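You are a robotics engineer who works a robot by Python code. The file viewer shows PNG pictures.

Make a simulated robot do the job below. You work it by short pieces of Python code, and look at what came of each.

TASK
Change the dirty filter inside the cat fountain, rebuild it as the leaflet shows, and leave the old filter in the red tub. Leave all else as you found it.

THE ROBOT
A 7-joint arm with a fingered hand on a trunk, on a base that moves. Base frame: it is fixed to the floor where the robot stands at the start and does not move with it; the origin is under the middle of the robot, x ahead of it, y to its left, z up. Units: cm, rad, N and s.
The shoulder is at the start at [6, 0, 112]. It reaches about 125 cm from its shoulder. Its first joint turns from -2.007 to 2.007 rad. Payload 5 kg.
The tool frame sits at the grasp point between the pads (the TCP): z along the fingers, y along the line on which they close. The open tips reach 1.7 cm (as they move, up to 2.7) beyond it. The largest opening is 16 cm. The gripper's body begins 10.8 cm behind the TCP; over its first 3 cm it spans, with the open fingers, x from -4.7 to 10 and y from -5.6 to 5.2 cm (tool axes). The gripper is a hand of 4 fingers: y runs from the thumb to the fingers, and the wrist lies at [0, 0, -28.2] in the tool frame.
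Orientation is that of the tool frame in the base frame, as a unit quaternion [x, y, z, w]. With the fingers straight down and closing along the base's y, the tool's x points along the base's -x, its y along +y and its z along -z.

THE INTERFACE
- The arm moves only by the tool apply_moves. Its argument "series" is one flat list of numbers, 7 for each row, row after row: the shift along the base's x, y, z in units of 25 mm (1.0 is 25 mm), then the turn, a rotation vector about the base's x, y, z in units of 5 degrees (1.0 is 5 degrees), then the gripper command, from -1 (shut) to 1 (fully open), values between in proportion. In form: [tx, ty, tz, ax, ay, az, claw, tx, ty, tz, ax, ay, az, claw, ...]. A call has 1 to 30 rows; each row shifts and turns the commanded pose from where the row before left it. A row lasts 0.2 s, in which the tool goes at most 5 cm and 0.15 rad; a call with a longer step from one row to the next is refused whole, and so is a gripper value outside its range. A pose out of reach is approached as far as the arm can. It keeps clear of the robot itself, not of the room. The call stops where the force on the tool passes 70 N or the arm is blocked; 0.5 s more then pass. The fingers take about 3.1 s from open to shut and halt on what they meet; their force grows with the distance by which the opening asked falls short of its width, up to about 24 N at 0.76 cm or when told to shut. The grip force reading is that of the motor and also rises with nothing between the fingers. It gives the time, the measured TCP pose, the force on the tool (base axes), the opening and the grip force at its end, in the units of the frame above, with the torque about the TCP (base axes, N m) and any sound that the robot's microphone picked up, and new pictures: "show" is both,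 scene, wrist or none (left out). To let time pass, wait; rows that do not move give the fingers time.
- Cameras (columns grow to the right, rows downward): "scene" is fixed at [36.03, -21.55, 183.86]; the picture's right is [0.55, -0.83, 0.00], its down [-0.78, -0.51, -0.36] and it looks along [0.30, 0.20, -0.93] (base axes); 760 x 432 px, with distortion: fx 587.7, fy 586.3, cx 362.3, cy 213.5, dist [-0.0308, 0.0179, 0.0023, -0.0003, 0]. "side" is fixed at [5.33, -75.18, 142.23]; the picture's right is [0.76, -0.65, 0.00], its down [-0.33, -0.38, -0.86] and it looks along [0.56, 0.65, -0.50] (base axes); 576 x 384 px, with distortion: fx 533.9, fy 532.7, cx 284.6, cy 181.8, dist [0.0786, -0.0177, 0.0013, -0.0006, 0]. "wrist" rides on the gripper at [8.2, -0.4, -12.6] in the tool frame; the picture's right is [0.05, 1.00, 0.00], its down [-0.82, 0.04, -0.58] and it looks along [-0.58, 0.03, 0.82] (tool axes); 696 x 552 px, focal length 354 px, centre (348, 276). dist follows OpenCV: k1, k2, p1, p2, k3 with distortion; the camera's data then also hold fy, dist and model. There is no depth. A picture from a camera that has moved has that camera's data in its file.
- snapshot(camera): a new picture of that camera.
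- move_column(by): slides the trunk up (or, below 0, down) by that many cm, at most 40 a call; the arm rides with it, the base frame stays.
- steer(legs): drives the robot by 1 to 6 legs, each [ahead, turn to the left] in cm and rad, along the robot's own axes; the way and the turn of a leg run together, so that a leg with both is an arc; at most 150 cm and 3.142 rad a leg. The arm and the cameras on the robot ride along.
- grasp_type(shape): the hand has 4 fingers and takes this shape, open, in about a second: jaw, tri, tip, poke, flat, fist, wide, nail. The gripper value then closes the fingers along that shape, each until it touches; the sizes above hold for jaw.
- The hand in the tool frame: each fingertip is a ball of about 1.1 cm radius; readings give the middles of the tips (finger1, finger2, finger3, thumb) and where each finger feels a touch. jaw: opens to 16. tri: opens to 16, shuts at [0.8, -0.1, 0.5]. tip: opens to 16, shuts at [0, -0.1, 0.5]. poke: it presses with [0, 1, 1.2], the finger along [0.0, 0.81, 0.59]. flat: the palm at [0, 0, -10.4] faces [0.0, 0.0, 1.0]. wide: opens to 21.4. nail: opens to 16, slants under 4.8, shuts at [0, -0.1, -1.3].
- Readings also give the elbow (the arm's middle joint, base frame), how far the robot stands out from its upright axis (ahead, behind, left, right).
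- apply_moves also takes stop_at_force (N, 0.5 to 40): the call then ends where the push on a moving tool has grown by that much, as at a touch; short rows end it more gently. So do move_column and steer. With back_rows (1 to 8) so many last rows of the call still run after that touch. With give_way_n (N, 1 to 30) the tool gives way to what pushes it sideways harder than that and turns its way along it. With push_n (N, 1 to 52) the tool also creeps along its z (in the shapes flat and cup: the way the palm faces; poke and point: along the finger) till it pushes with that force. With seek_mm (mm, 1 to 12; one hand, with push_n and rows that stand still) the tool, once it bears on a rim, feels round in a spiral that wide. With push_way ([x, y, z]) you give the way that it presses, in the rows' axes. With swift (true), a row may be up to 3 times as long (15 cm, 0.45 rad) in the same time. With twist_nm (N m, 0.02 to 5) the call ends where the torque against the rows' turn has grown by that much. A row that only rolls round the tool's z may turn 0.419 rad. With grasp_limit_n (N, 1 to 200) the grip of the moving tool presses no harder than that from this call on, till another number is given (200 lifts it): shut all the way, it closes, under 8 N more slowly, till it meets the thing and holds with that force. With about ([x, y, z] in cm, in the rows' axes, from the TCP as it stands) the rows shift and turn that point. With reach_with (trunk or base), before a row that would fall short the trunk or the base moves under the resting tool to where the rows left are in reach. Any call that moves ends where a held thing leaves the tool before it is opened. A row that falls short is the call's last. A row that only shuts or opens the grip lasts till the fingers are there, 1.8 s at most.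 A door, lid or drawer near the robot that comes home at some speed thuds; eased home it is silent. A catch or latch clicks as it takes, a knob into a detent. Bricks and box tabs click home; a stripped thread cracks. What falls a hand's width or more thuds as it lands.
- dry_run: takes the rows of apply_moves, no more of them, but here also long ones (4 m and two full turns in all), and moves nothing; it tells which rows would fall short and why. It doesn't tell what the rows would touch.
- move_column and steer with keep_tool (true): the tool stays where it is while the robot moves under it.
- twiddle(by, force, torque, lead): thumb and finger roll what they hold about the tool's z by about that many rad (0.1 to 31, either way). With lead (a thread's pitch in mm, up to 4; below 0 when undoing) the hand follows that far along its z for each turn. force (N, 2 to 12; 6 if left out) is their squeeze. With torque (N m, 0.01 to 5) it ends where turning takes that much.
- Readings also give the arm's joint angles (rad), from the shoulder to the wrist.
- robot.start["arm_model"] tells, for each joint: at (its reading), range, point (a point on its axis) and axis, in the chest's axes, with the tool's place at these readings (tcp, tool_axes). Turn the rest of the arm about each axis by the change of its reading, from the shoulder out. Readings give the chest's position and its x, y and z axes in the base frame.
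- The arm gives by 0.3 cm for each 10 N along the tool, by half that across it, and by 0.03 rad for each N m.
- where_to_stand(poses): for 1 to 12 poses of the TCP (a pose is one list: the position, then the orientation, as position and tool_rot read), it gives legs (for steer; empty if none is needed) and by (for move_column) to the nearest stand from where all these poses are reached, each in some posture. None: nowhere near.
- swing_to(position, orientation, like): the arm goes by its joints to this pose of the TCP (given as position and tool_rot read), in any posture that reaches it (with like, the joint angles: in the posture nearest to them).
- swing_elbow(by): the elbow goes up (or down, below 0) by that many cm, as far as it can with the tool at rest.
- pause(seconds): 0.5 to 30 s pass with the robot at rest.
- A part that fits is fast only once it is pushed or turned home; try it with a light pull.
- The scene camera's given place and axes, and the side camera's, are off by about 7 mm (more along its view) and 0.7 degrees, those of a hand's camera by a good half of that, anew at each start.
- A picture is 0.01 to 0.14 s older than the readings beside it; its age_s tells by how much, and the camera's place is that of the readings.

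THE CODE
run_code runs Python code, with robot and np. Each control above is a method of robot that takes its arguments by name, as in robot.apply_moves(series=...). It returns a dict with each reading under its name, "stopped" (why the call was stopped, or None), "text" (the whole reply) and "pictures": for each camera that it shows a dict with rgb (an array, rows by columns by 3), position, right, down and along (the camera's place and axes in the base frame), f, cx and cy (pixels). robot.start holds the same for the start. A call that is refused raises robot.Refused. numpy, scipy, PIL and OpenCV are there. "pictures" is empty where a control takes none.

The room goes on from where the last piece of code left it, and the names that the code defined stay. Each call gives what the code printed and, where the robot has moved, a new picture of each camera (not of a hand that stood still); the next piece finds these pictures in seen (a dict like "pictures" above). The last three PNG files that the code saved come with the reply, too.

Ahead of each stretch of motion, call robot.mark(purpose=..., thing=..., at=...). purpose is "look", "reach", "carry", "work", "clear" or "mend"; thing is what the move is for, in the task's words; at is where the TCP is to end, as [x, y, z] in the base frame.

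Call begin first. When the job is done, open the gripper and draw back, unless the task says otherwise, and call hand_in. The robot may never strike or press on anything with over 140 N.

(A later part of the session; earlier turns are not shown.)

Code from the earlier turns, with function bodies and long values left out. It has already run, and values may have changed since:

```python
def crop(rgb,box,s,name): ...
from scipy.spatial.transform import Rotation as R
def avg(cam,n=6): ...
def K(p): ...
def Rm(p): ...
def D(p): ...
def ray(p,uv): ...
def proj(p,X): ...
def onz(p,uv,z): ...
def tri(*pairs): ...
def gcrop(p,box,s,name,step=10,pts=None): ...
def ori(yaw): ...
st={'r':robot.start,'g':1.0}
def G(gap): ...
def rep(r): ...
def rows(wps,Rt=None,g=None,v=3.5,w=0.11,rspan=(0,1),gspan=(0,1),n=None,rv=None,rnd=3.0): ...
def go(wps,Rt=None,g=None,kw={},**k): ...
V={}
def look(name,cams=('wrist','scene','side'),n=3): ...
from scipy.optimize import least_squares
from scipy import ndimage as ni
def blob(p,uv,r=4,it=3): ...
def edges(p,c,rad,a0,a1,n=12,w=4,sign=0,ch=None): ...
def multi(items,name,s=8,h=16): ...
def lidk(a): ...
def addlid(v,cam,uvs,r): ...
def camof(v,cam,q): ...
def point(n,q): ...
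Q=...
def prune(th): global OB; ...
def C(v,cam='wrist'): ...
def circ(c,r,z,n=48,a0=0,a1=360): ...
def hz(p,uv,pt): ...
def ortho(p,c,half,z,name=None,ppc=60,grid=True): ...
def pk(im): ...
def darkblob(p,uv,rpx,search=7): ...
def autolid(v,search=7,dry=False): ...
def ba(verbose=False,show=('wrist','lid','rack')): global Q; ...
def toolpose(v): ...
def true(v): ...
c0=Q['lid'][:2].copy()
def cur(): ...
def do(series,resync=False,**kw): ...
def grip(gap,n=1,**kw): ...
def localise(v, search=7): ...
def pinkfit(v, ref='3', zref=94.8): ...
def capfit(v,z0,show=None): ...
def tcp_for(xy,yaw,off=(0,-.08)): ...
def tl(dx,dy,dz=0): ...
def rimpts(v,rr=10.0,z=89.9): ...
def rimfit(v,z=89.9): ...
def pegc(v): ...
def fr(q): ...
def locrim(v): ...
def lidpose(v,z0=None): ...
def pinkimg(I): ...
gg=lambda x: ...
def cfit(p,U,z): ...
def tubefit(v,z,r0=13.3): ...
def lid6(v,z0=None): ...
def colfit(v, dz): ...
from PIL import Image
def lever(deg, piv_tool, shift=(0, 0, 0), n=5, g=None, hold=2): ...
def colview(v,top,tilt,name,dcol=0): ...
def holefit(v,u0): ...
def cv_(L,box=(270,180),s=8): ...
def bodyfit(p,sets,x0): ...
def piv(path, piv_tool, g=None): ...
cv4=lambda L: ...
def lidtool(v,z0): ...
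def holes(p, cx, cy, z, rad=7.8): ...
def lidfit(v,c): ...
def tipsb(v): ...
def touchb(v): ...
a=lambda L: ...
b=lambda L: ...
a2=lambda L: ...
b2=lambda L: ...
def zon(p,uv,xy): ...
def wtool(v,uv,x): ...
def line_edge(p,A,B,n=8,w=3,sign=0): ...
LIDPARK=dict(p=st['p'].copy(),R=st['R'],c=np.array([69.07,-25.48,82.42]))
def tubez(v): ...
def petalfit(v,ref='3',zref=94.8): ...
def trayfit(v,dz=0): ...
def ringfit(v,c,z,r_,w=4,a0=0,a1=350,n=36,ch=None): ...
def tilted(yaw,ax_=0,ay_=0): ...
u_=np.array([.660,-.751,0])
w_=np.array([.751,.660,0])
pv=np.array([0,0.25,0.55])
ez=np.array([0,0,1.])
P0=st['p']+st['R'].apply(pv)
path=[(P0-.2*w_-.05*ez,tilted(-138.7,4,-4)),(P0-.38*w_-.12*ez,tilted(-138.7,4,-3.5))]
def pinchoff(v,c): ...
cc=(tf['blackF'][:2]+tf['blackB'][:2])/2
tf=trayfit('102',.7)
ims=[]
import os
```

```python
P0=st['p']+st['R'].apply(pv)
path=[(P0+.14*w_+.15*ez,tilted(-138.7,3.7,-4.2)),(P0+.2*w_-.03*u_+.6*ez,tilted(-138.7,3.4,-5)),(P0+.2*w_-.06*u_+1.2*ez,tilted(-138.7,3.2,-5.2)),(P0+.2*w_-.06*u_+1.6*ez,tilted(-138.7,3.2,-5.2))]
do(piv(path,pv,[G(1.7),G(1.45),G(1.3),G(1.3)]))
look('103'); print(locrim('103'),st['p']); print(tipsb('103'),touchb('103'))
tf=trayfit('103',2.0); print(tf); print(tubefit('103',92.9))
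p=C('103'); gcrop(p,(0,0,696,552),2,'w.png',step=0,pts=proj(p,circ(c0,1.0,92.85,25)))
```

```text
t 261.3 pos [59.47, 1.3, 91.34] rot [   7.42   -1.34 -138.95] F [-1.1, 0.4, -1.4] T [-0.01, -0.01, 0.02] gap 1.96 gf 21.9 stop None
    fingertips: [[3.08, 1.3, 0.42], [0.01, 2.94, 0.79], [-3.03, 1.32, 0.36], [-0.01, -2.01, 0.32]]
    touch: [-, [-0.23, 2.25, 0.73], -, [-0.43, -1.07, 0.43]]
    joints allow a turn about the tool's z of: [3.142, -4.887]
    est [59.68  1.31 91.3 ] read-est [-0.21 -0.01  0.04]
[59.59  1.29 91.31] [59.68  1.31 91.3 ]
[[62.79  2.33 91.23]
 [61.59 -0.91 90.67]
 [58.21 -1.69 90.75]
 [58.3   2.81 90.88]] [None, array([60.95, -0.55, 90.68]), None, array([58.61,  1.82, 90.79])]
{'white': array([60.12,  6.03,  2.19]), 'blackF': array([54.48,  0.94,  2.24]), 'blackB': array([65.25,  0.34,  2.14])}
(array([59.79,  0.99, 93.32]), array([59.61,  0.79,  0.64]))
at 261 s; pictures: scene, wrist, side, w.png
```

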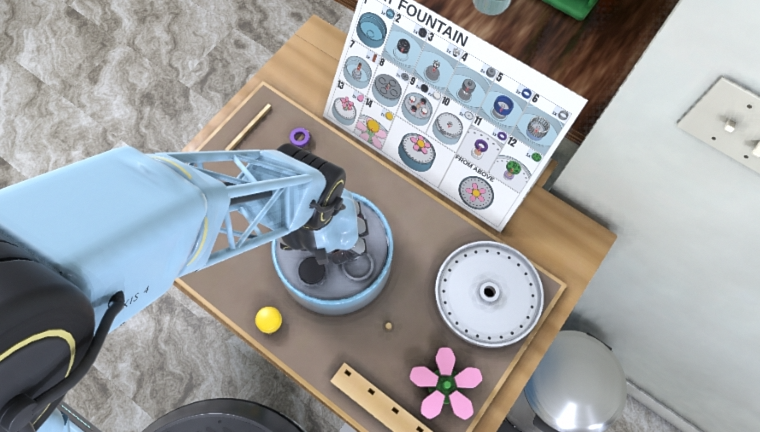

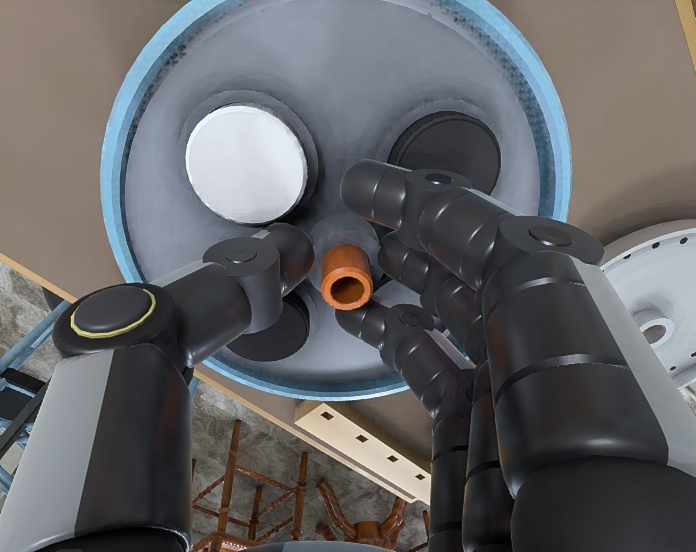

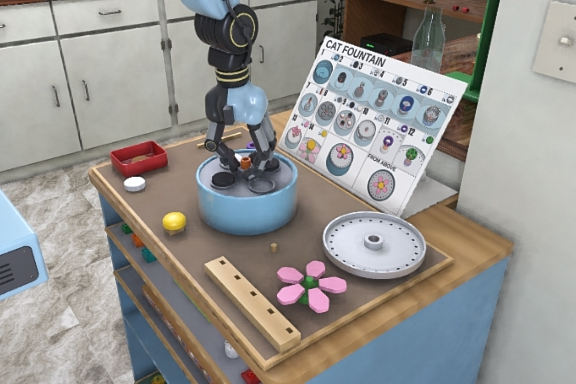

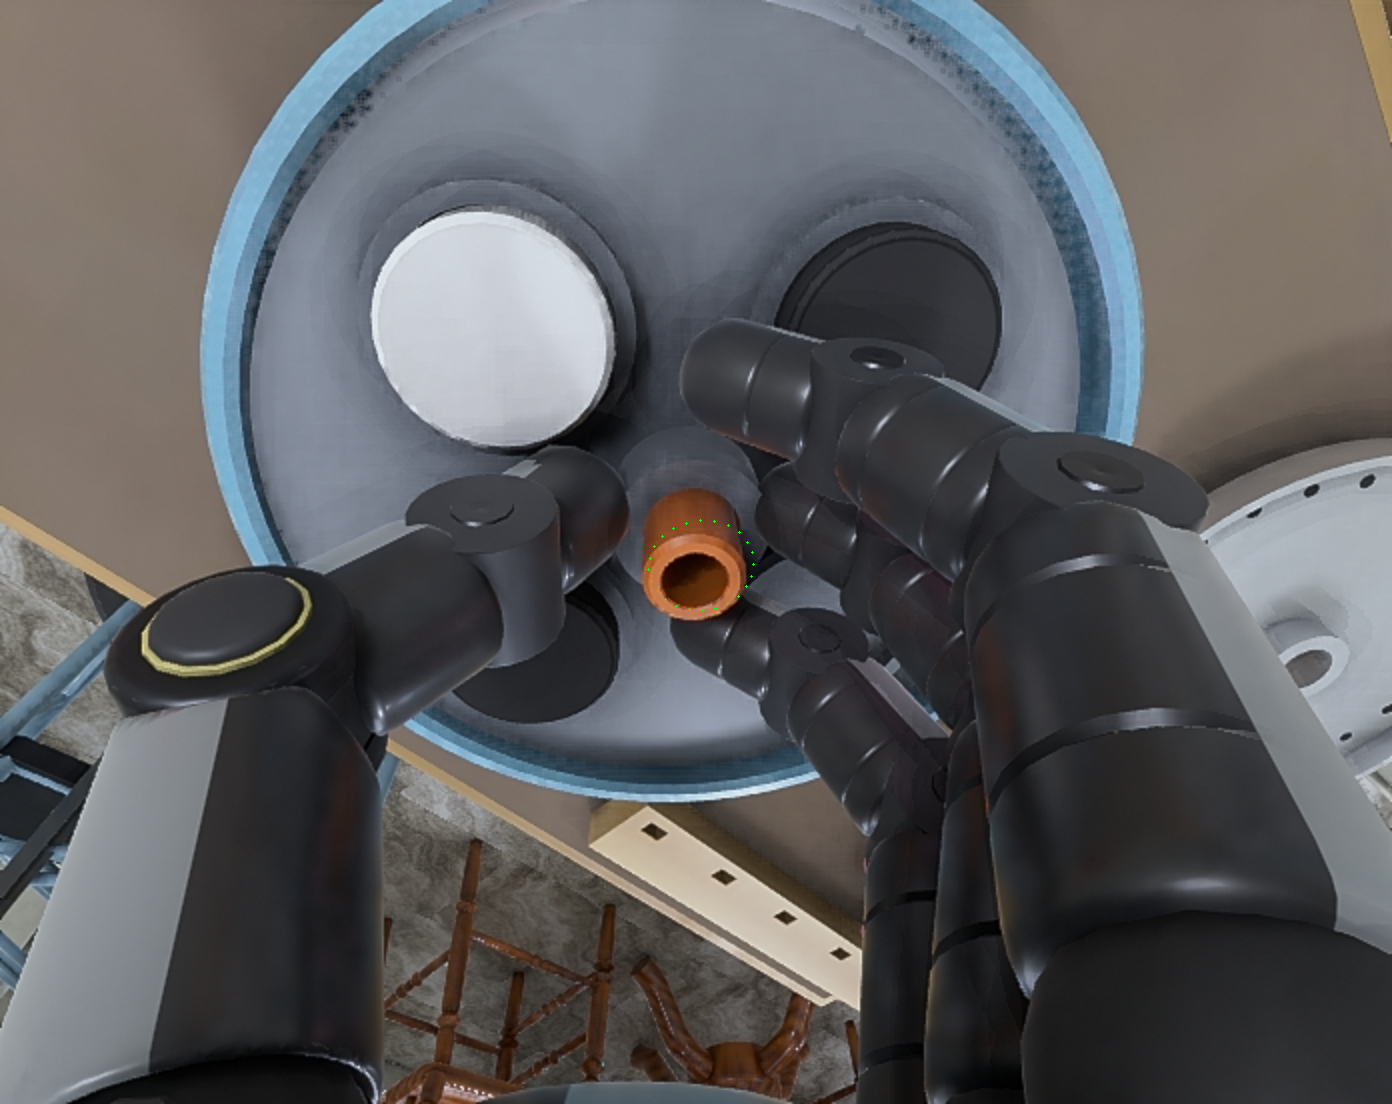

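```python
p0=st['p'].copy()
go([p0+.18*w_+.04*u_+.8*ez,p0+.22*w_+.05*u_+5.6*ez],None,None,n=12,rnd=.3)
look('104'); Q['v104']=np.zeros(6); print(true('104'),st['p']); print(tipsb('104'),touchb('104'))
Image.fromarray(V['104']['wrist']['rgb']).resize((1392,1104),Image.BICUBIC).save('w.png')
gcrop(V['104']['side'],(180,100,330,240),7,'a.png',step=0)
```

```text
t 264.3 pos [59.88, 1.44, 96.83] rot [   7.42   -1.34 -138.81] F [0.8, -0.2, -1.1] T [-0.05, -0.01, 0.05] gap 1.66 gf 12.0 stop None
    fingertips: [[3.06, 1.15, 0.43], [0.01, 2.94, 0.79], [-3.0, 1.32, 0.56], [-0.01, -2.1, 0.42]]
    touch: [-, [-0.33, 2.22, 0.64], -, [-0.41, -1.1, 0.49]]
    joints allow a turn about the tool's z of: [3.142, -4.887]
    est [59.88  1.42 96.9 ] read-est [-0.    0.02 -0.07]
[59.77  1.43 96.85] [59.88  1.42 96.9 ]
[[62.86  2.58 96.74]
 [61.78 -0.77 96.21]
 [58.44 -1.52 96.1 ]
 [58.43  3.02 96.32]] [None, array([61.04, -0.45, 96.3 ]), None, array([58.79,  2.  , 96.27])]
at 264 s; pictures: scene, wrist, side, w.png, a.png
```

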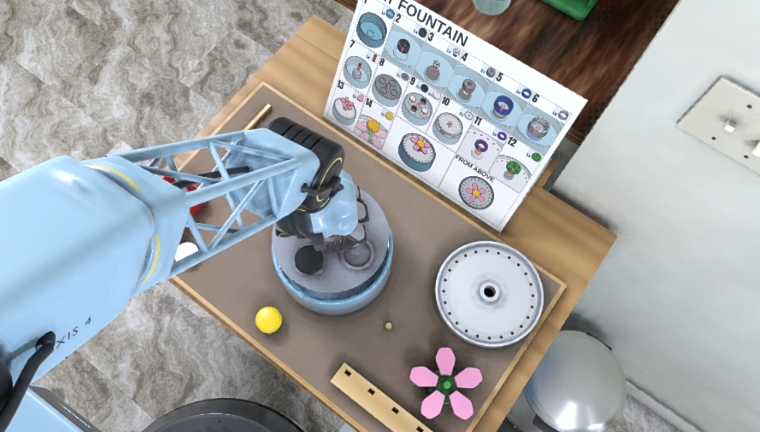

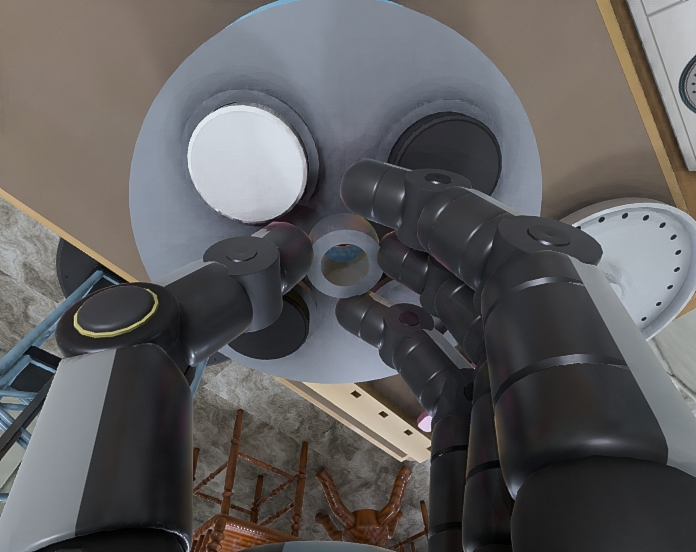

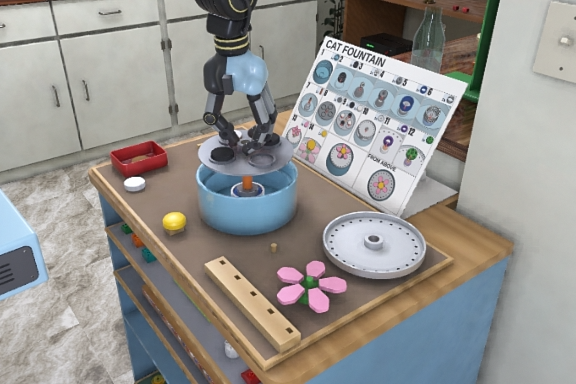

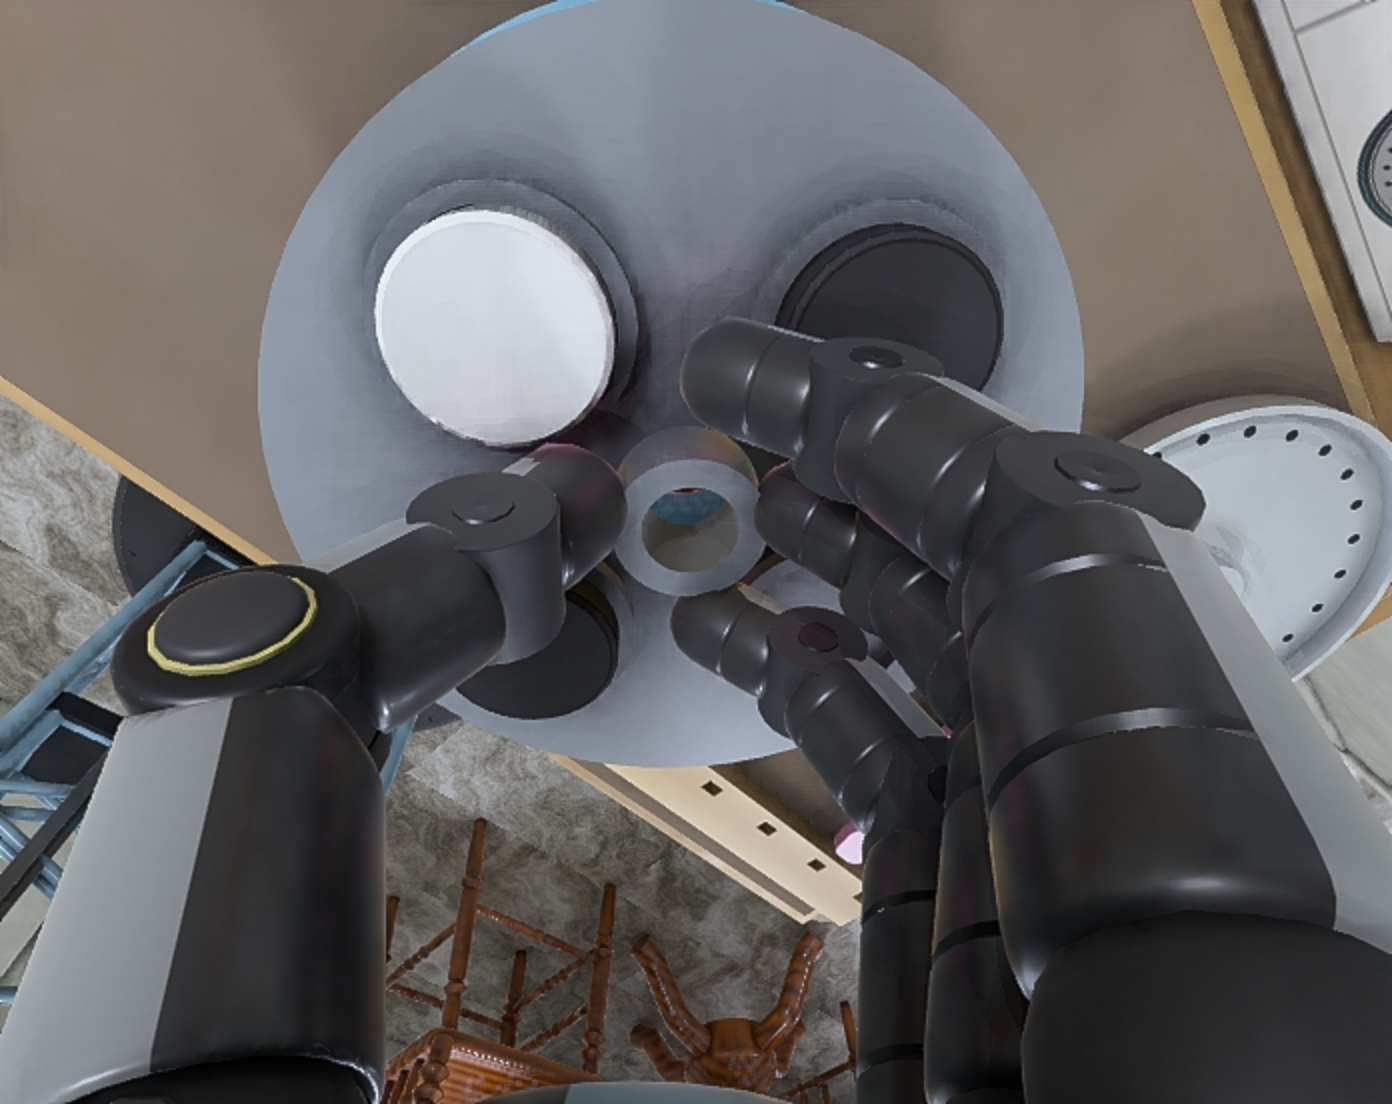

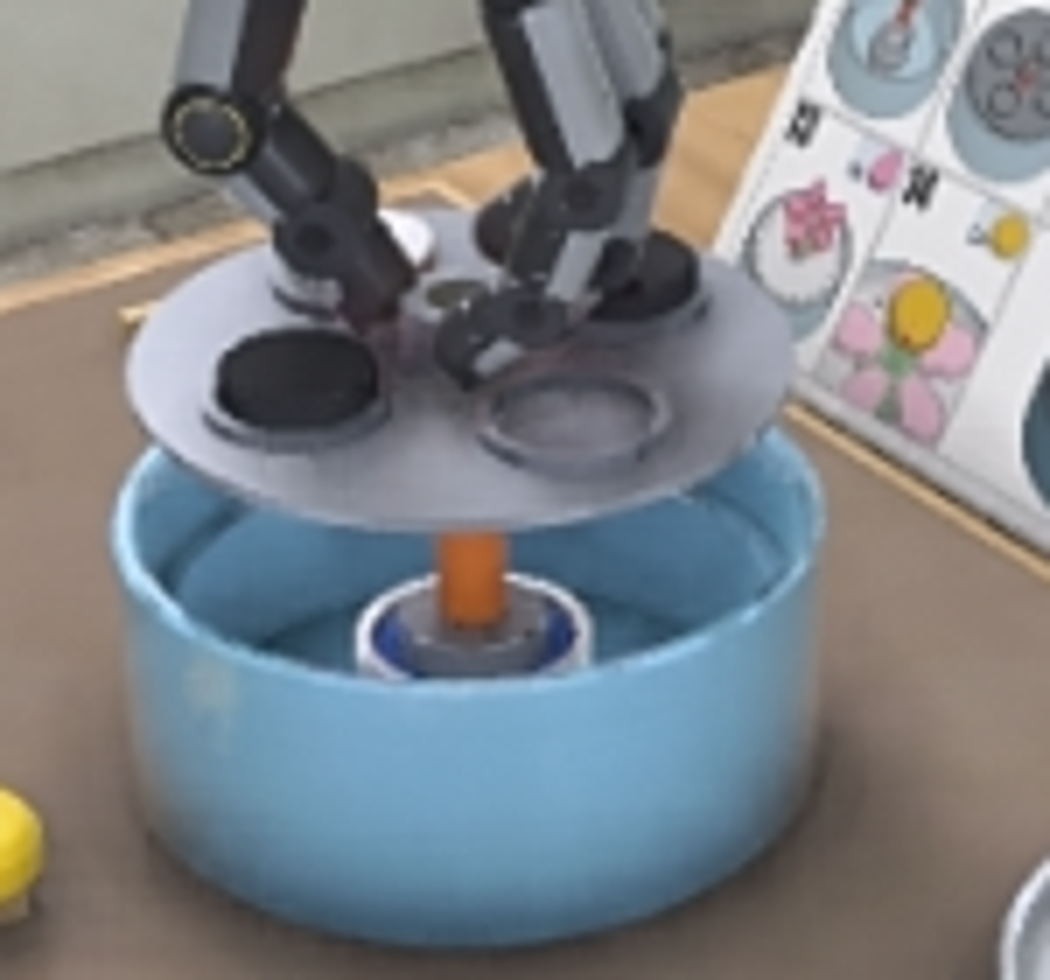

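```python
def edgepts(p,P,w=4,sign=0,ch=None):
    g_=p['rgb'].astype(float); q=proj(p,P); uc=q.mean(0) if ch is None else ch; U=[]
    for x in q:
        d=(x-uc)/np.linalg.norm(x-uc); s=np.arange(-w,w,.1); qq=x+s[:,None]*d
        val=np.stack([ni.map_coordinates(g_[...,k],[qq[:,1],qq[:,0]],order=1) for k in range(3)],1)
        U.append(qq[np.argmax(np.linalg.norm(ni.gaussian_filter1d(val,6,axis=0,order=1),axis=1))])
    return np.array(U)
def ring3(q,r,h,ang):
    a=np.radians(ang); return q[:3]+R.from_rotvec([q[3],q[4],0],degrees=True).apply(np.c_[r*np.cos(a),r*np.sin(a),h+0*a])
def rres(p,U,q,r,h):
    Rq=R.from_rotvec([q[3],q[4],0],degrees=True); n=Rq.apply([0,0,1]); c=q[:3]+h*n; out=[]
    for u in U:
        O,d=ray(p,u); X=O+d*((c-O)@n)/(d@n); out.append(np.linalg.norm(X-c)-r)
    return np.array(out)
def traypose(v,q0,RO=9.35,show=None,w0=14):
    p=C(v); q=np.array(q0,float)
    ang=np.r_[np.arange(-42,145,5),np.arange(200,245,5)]
    for w in (w0,5,3):
        uc=proj(p,q[:3])[0]; U=edgepts(p,ring3(q,RO,0,ang),w,ch=uc); U=U[(U[:,1]>3)]
        ub=proj(p,q[:3]+[0,0,1.85])[0]; Ub=edgepts(p,ring3(q,1.08,1.85,np.arange(0,360,20)),min(w,4),ch=ub)
        s=least_squares(lambda q:rres(p,U,q,RO,0),q,loss='soft_l1',f_scale=.02); q=s.x
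    if show: gcrop(p,(0,0,696,552),2,show,step=0,pts=np.r_[U,proj(p,ring3(q,1.68,1.85,np.arange(0,360,15))),proj(p,ring3(q,1.1,1.85,np.arange(0,360,15)))])
    return q,np.median(np.abs(s.fun))
q,e=traypose('104',[59.9,.75,94.75,0,0],show='w.png'); print(q,e)
print(traypose('104',q,RO=9.45)); print(traypose('104',q,RO=9.25))
Mt=toolpose('104')[1]; TRAY_T=Mt.T@(q[:3]-true('104')); TRAY_N=Mt.T@R.from_rotvec([q[3],q[4],0],degrees=True).apply([0,0,1]); print(TRAY_T,TRAY_N)
print(LIDPARK)
p=C('104','scene'); print(ringfit('104',c0,89.87,10.2)[0] if 0 else '')
```

```text
[59.84  0.76 94.67  0.81 -0.51] 0.004767529396006331
(array([59.79,  0.7 , 94.51,  0.81, -0.46]), np.float64(0.0052453608819167385))
(array([59.89,  0.82, 94.84,  0.78, -0.52]), np.float64(0.005076970741301423))
[-0.58  0.44  2.16] [ 0.07  0.06 -1.  ]
{'p': array([ 69.03, -25.27,  82.33]), 'R': Rotation.from_matrix(array([[-1.  ,  0.1 ,  0.  ],
                            [ 0.1 ,  0.99,  0.06],
                            [ 0.01,  0.06, -1.  ]])), 'c': array([ 69.07, -25.48,  82.42])}
at 264 s; pictures: w.png
```

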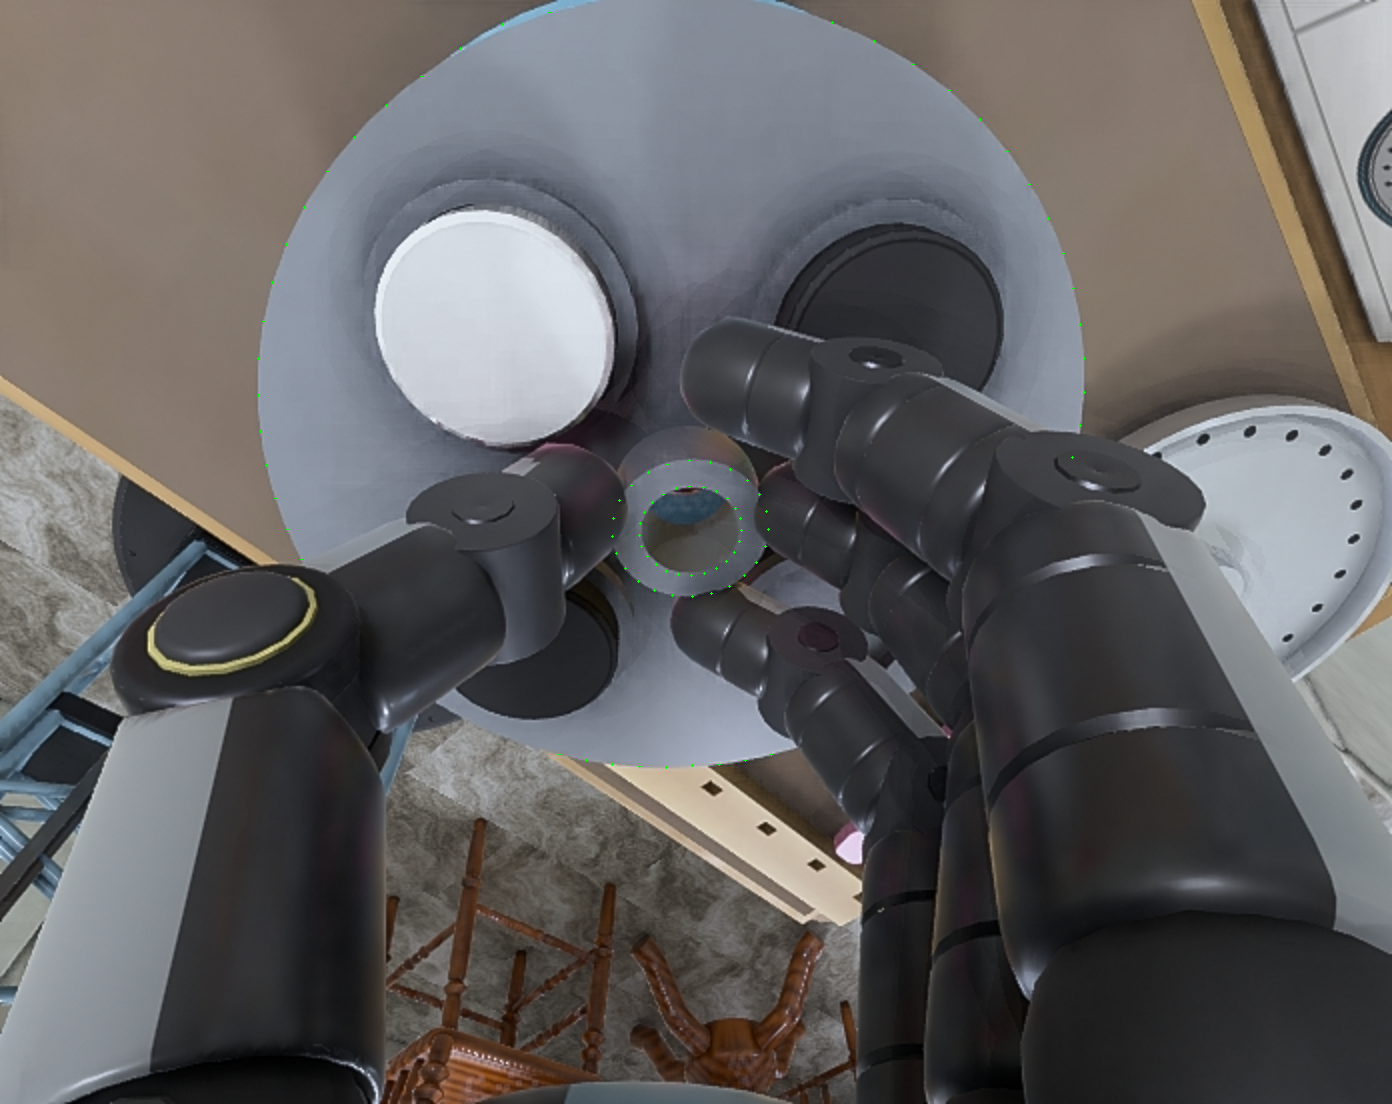

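```python
robot.mark(purpose='carry',thing='filter tray',at=[69.1,-24.8,86.0])
go([(66.6,-17.8,96.6),(69.1,-24.8,93),(69.1,-24.8,86.9)],None,None,v=2.6,rnd=4)
look('105'); Q['v105']=np.zeros(6); print(true('105'),st['p'])
q,e=traypose('105',np.r_[true('105')+toolpose('105')[1]@TRAY_T,0,0],w0=6); print(q,e, toolpose('105')[1].T@(q[:3]-true('105')))
gcrop(V['105']['side'],(300,150,450,300),7,'a.png',step=0); gcrop(V['105']['scene'],(400,210,580,400),5,'b.png',step=0)
```

```text
t 268.2 pos [69.14, -24.85, 86.78] rot [   7.71   -1.78 -138.58] F [0.0, 0.4, -1.4] T [0.04, -0.01, 0.03] gap 1.61 gf 11.6 stop None
    fingertips: [[3.06, 1.15, 0.43], [0.0, 2.76, 0.85], [-3.0, 1.32, 0.56], [-0.01, -2.1, 0.42]]
    touch: [-, [-0.36, 2.11, 0.68], -, [-0.43, -1.09, 0.47]]
    joints allow a turn about the tool's z of: [3.316, -4.363]
    est [ 69.1 -24.8  86.9] read-est [ 0.04 -0.05 -0.12]
[ 69.04 -24.79  86.8 ] [ 69.1 -24.8  86.9]
[ 69.09 -25.49  84.64   0.21  -0.93] 0.004131253674060531 [-0.61  0.44  2.14]
at 268 s; pictures: scene, wrist, side, a.png, b.png
```

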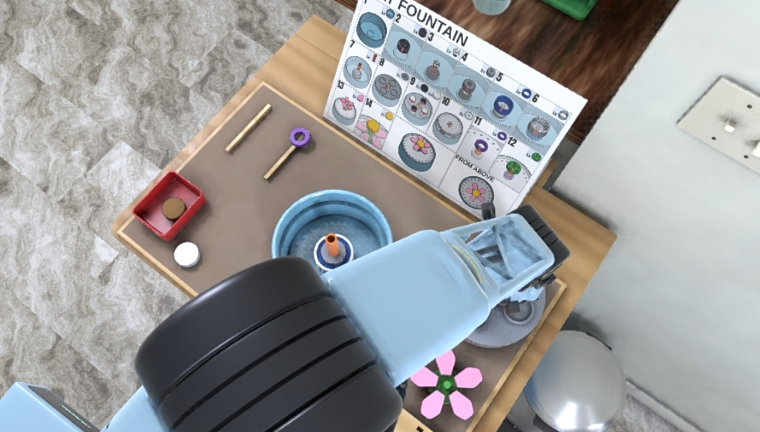

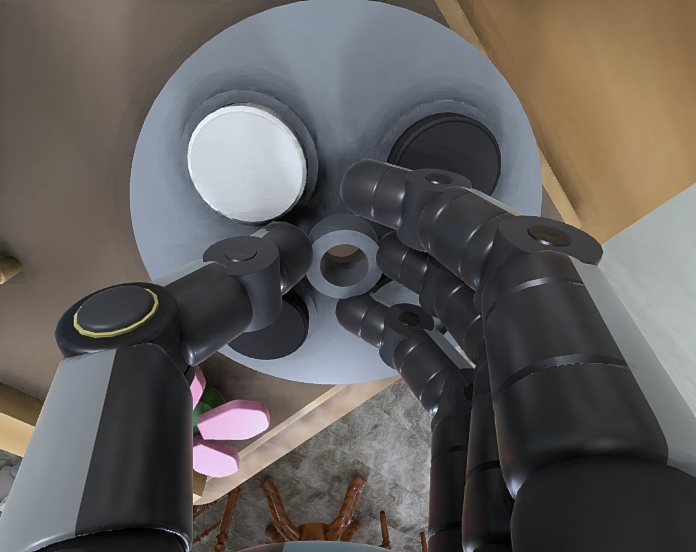

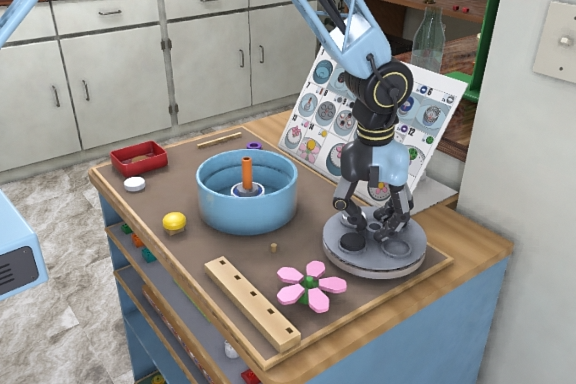

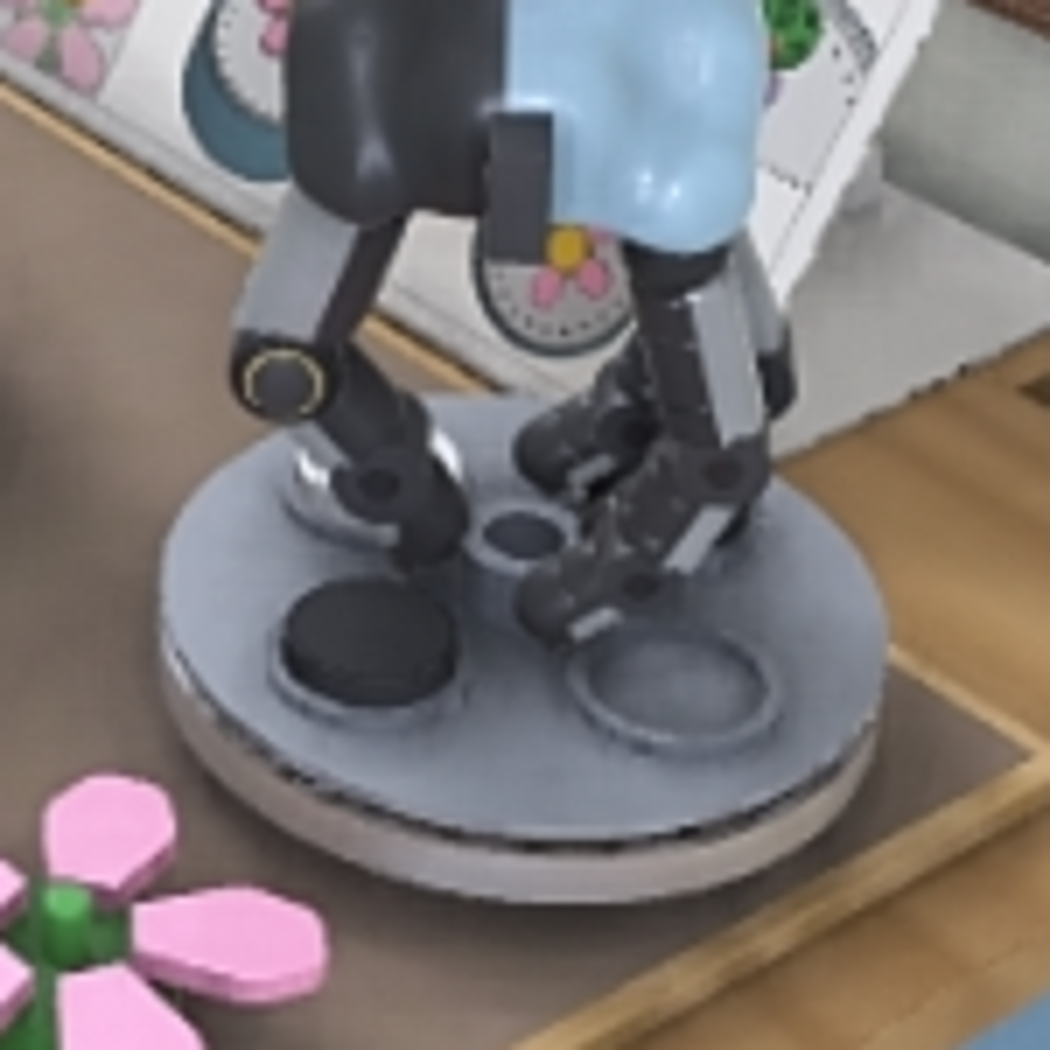

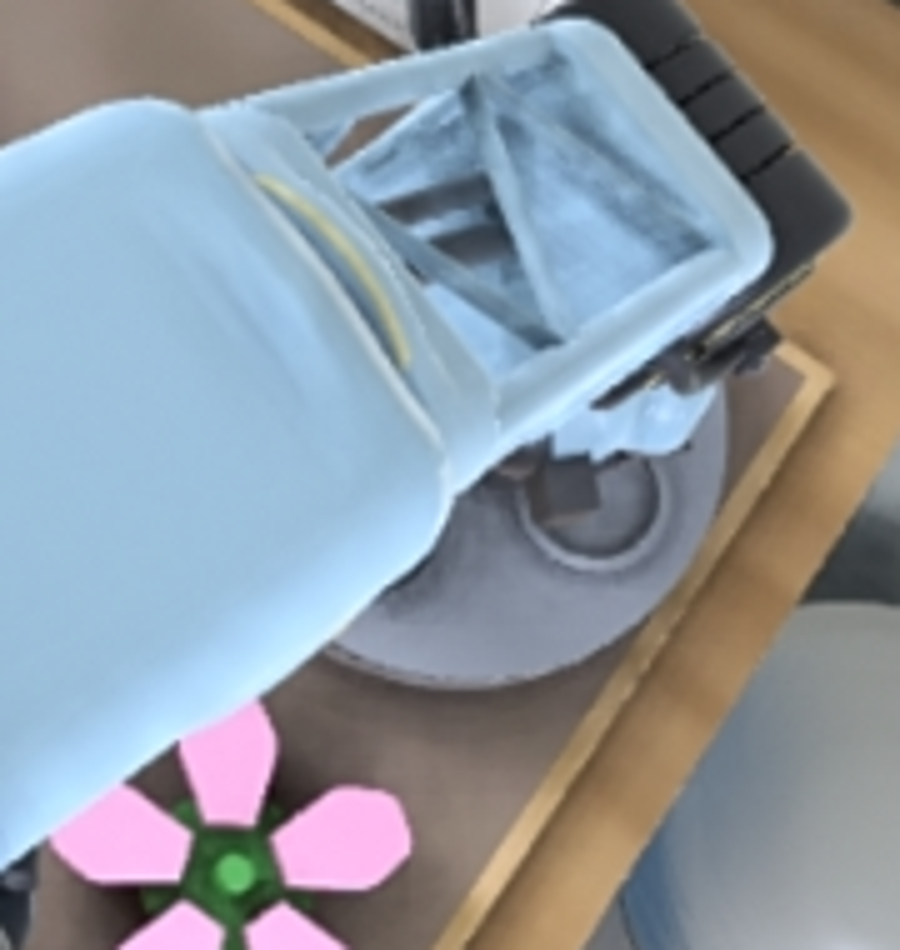

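```python
p0=st['p'].copy()
r=do([0,0,-.3/2.5,0,0,0,st['g']]*1+[0,0,-.15/2.5,0,0,0,st['g']]*6,stop_at_force=2.5)
look('106'); Q['v106']=np.zeros(6); print(true('106'),st['p'])
q,e=traypose('106',np.r_[true('106')+toolpose('106')[1]@TRAY_T,0,0],w0=6); print(q,e, toolpose('106')[1].T@(q[:3]-true('106')))
print(tipsb('106'),touchb('106'))
```

```text
t 269.8 pos [69.21, -24.93, 86.2] rot [   7.71   -1.78 -138.58] F [0.0, 0.2, -0.7] T [0.03, 0.02, 0.05] gap 1.66 gf 10.8 stop stopped in row 5: the force on the tool changed by as much as was asked; the commanded pose now lies on the row's line, as far along as the tool got
    fingertips: [[3.06, 1.15, 0.43], [-0.01, 2.81, 0.64], [-3.0, 1.32, 0.56], [-0.01, -2.1, 0.42]]
    touch: [-, [-0.27, 2.08, 0.72], -, [-0.38, -1.08, 0.47]]
    joints allow a turn about the tool's z of: [3.316, -4.363]
    stopped in row 5: the force on the tool changed by as much as was asked; the commanded pose now lies on the row's line, as far along as the tool got
    est [ 69.21 -24.93  86.2 ] read-est [0. 0. 0.]
[ 69.09 -24.85  86.19] [ 69.21 -24.93  86.2 ]
[ 69.1  -25.56  84.07  -0.    -0.52] 0.006160554321890999 [-0.65  0.42  2.1 ]
[[ 72.18 -23.69  86.1 ]
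 [ 70.99 -26.96  85.72]
 [ 67.77 -27.81  85.45]
 [ 67.75 -23.27  85.65]] [None, array([ 70.33, -26.58,  85.58]), None, array([ 68.15, -24.28,  85.63])]
at 270 s; pictures: scene, wrist, side
```

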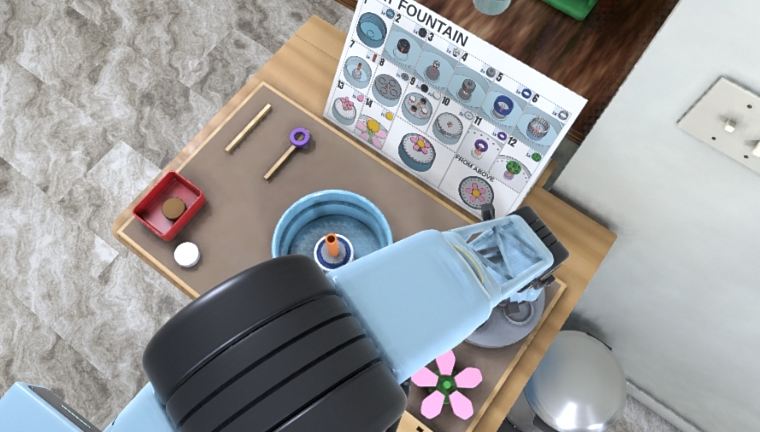

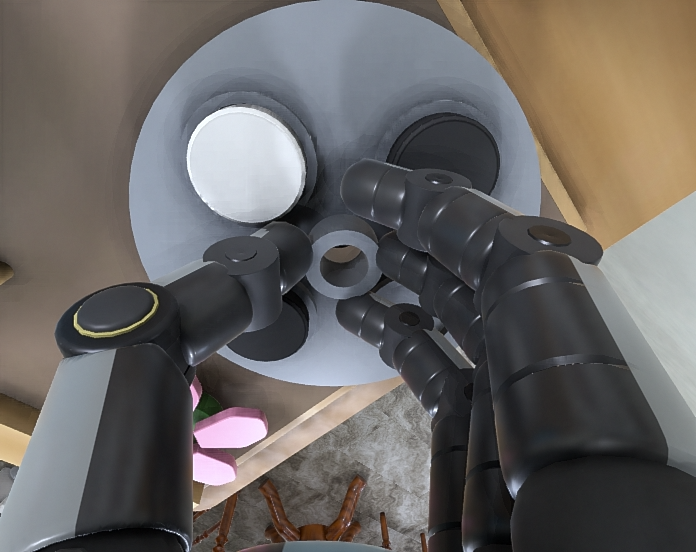

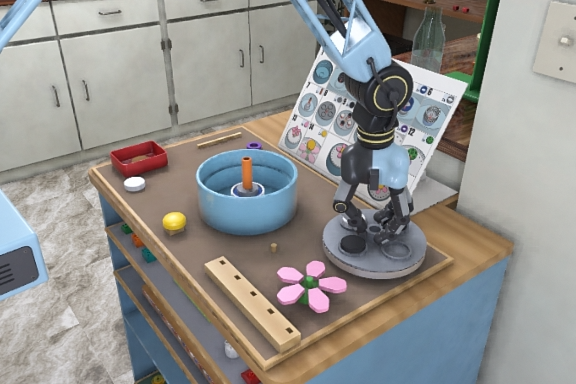

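```python
robot.mark(purpose='clear',thing='filter tray',at=[69.3,-25.1,88.0])
P0=st['p']+st['R'].apply(pv)
path=[(P0+.08*u_-.08*ez,tilted(-138.7,3.2,-5.4)),(P0+.18*u_+.04*ez,tilted(-138.7,3.2,-6)),(P0+.26*u_+.24*ez,tilted(-138.7,3.2,-6.8)),(P0+.32*u_+.5*ez,tilted(-138.7,3.2,-7)),(P0+.35*u_+.85*ez,tilted(-138.7,3.2,-7)),(P0+.35*u_+1.4*ez,tilted(-138.7,3.2,-7))]
s1=piv(path,pv,[G(1.9),G(2.3),G(2.65),G(3.0),G(3.4),G(3.6)])
a=np.array(s1).reshape(-1,7); sv=dict(st)
st['p']=st['p']+a[:,:3].sum(0)*2.5; st['R']=path[-1][1]; st['g']=G(3.6)
R1=ori(-138.7)
s2=rows([st['p']+[0,0,6.5],(63,-9,97.2),(59.9,.7,97.0)],R1,G(3.2),v=3.8,rnd=4)
st.update(sv); print(len(s1+s2)//7)
robot.mark(purpose='mend',thing='pump cover',at=[59.9,0.7,88.2])
do(s1+s2)
look('107'); print(locrim('107'),st['p'])
Image.fromarray(V['107']['wrist']['rgb']).resize((1392,1104),Image.BICUBIC).save('w.png')
gcrop(V['107']['side'],(190,130,450,300),5,'a.png',step=0)
```

```text
18
t 273.6 pos [59.76, 0.79, 97.12] rot [  -0.15   -0.3  -138.78] F [0.0, -0.2, -0.1] T [-0.01, -0.01, -0.01] gap 3.24 gf 0.0 stop None
    fingertips: [[3.06, 2.77, 0.67], [-0.05, 2.64, 0.62], [-2.98, 2.7, 0.59], [0.03, -2.87, 0.49]]
    joints allow a turn about the tool's z of: [3.142, -4.887]
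    est [59.9  0.7 97. ] read-est [-0.14  0.09  0.12]
[59.76  0.61 97.09] [59.9  0.7 97. ]
at 274 s; pictures: scene, wrist, side, w.png, a.png
```

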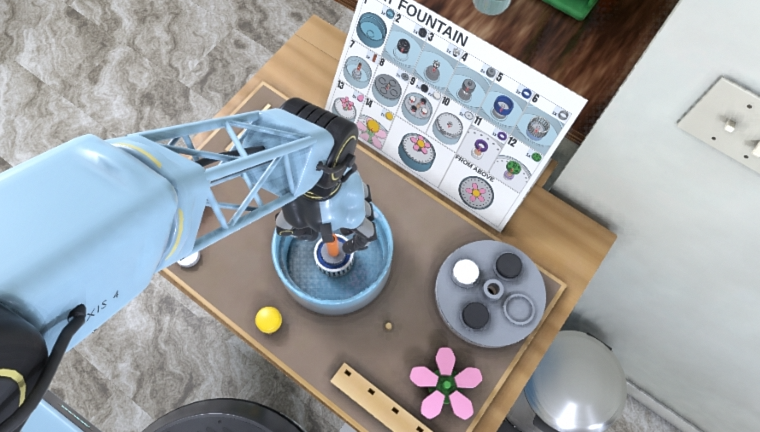

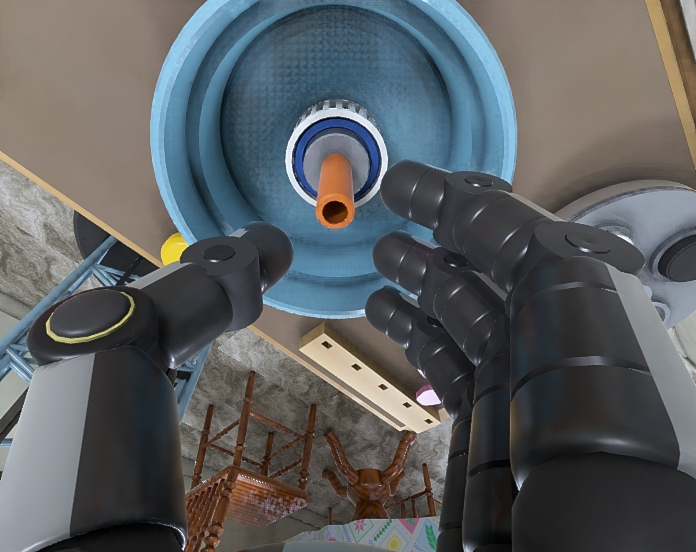

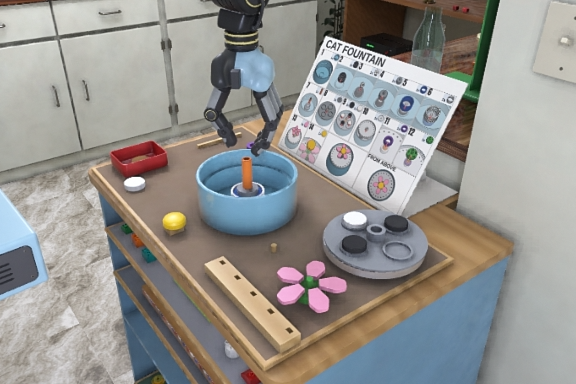

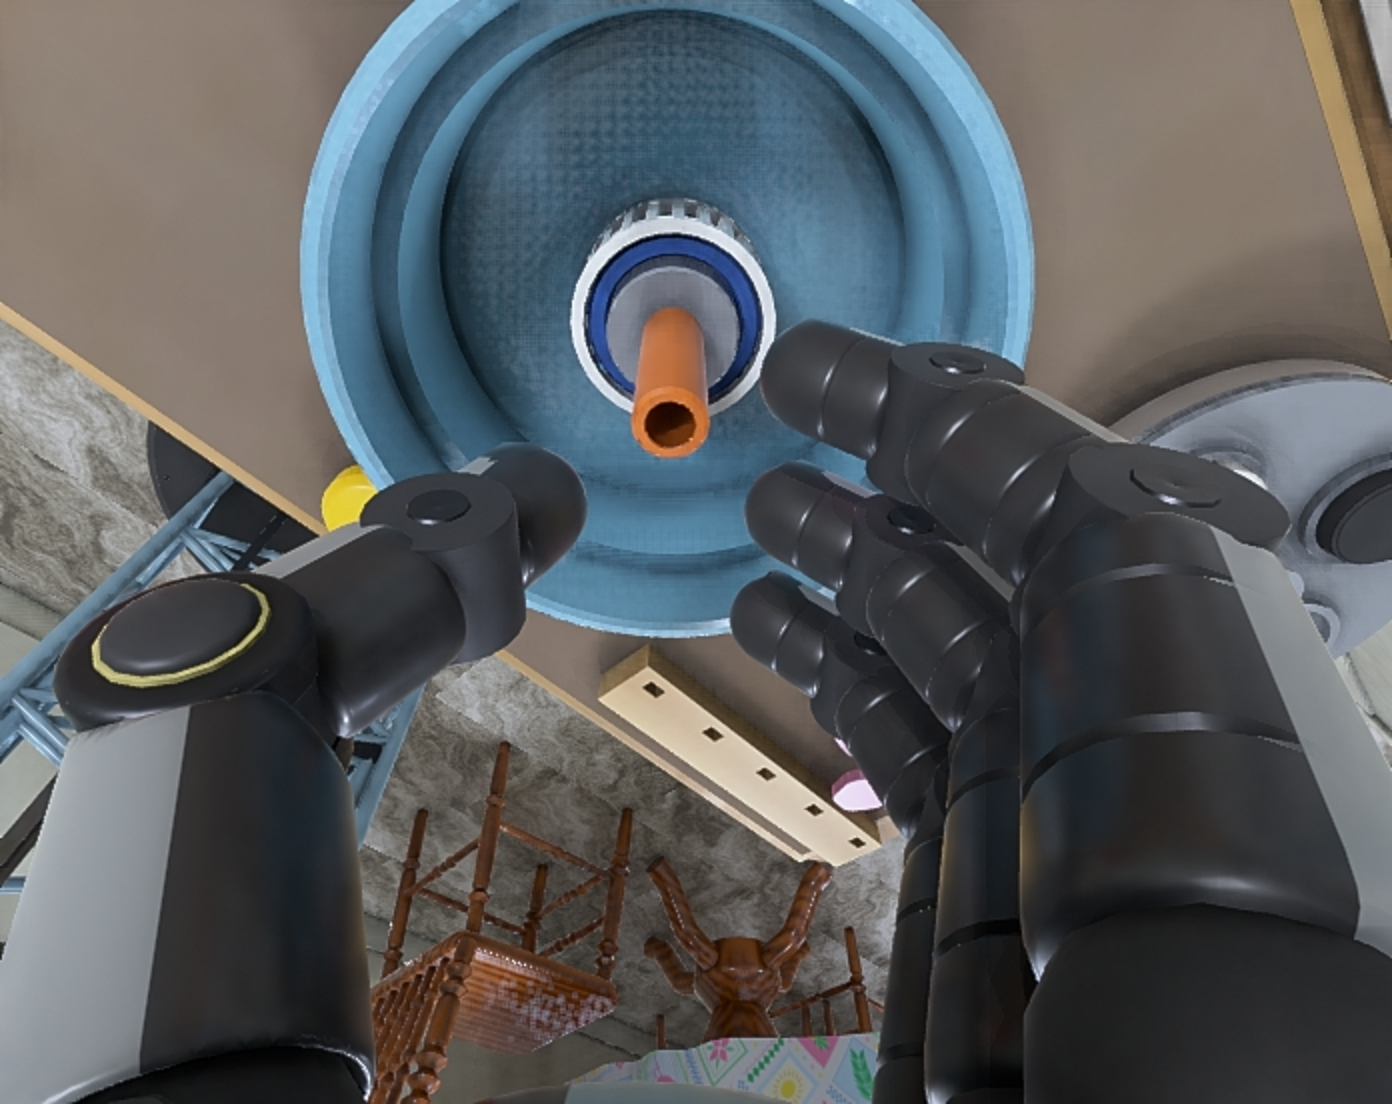

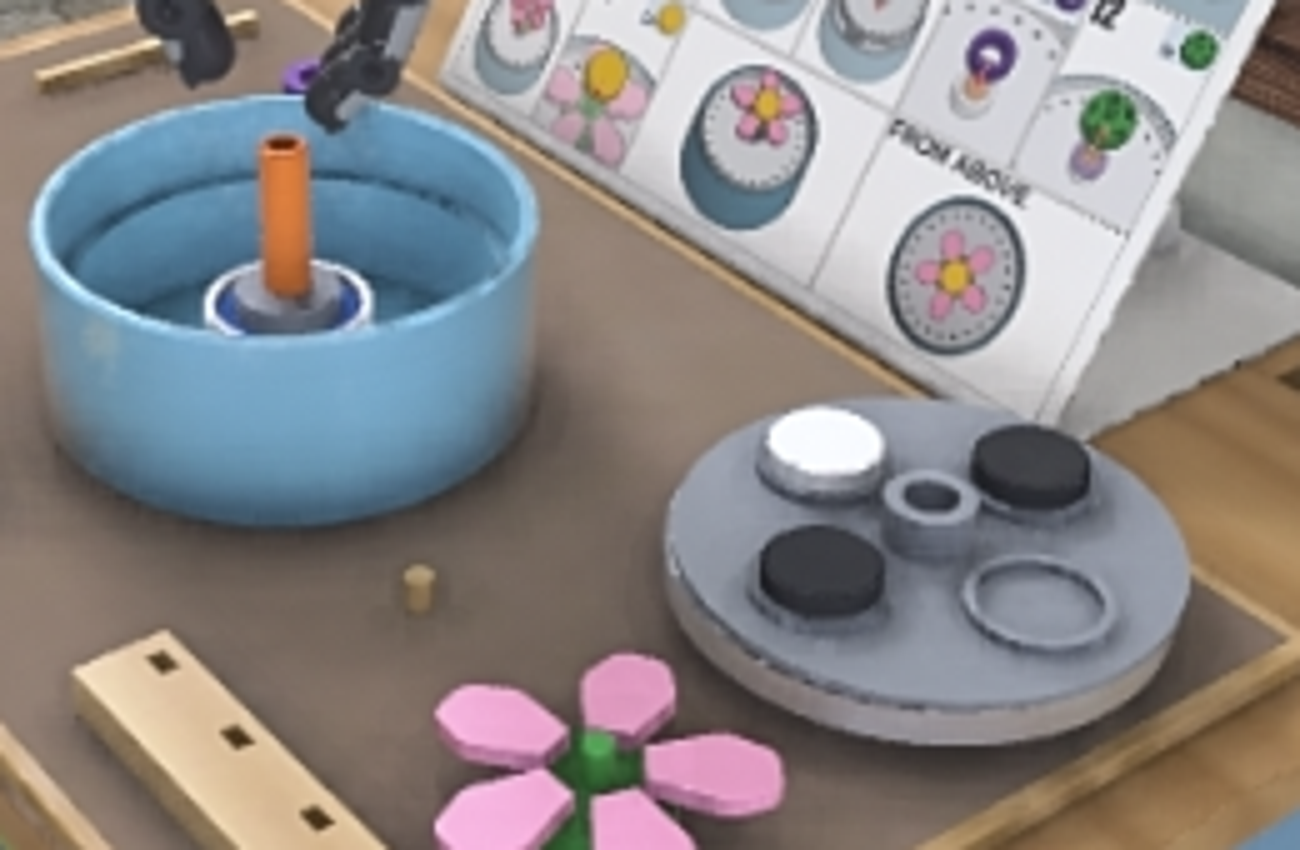

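```python
p=C('107'); gcrop(p,(275,85,400,240),8,'a.png',step=10)
gcrop(C('107','side'),(222,145,275,205),16,'b.png',step=10)
gcrop(C('105','scene'),(305,225,362,280),16,'c.png',step=10)
print(tubefit('107',92.85))
for nm,r_,z in (('cover',2.28,86.2),('cage out',3.72,85.6),('cage in',3.32,85.6),('foam out',3.15,85.3)):
    f,U=ringfit('107',c0,z,r_,w=3,a0=-70,a1=150); print(nm,z,f)
```

```text
(array([59.94,  0.75, 92.99]), array([59.88,  0.71,  0.64]))
cover 86.2 [59.89  0.74  2.19]
cage out 85.6 [59.94  0.63  3.68]
cage in 85.6 [59.91  0.74  3.43]
foam out 85.3 [59.85  0.69  3.05]
at 274 s; pictures: a.png, b.png, c.png
```

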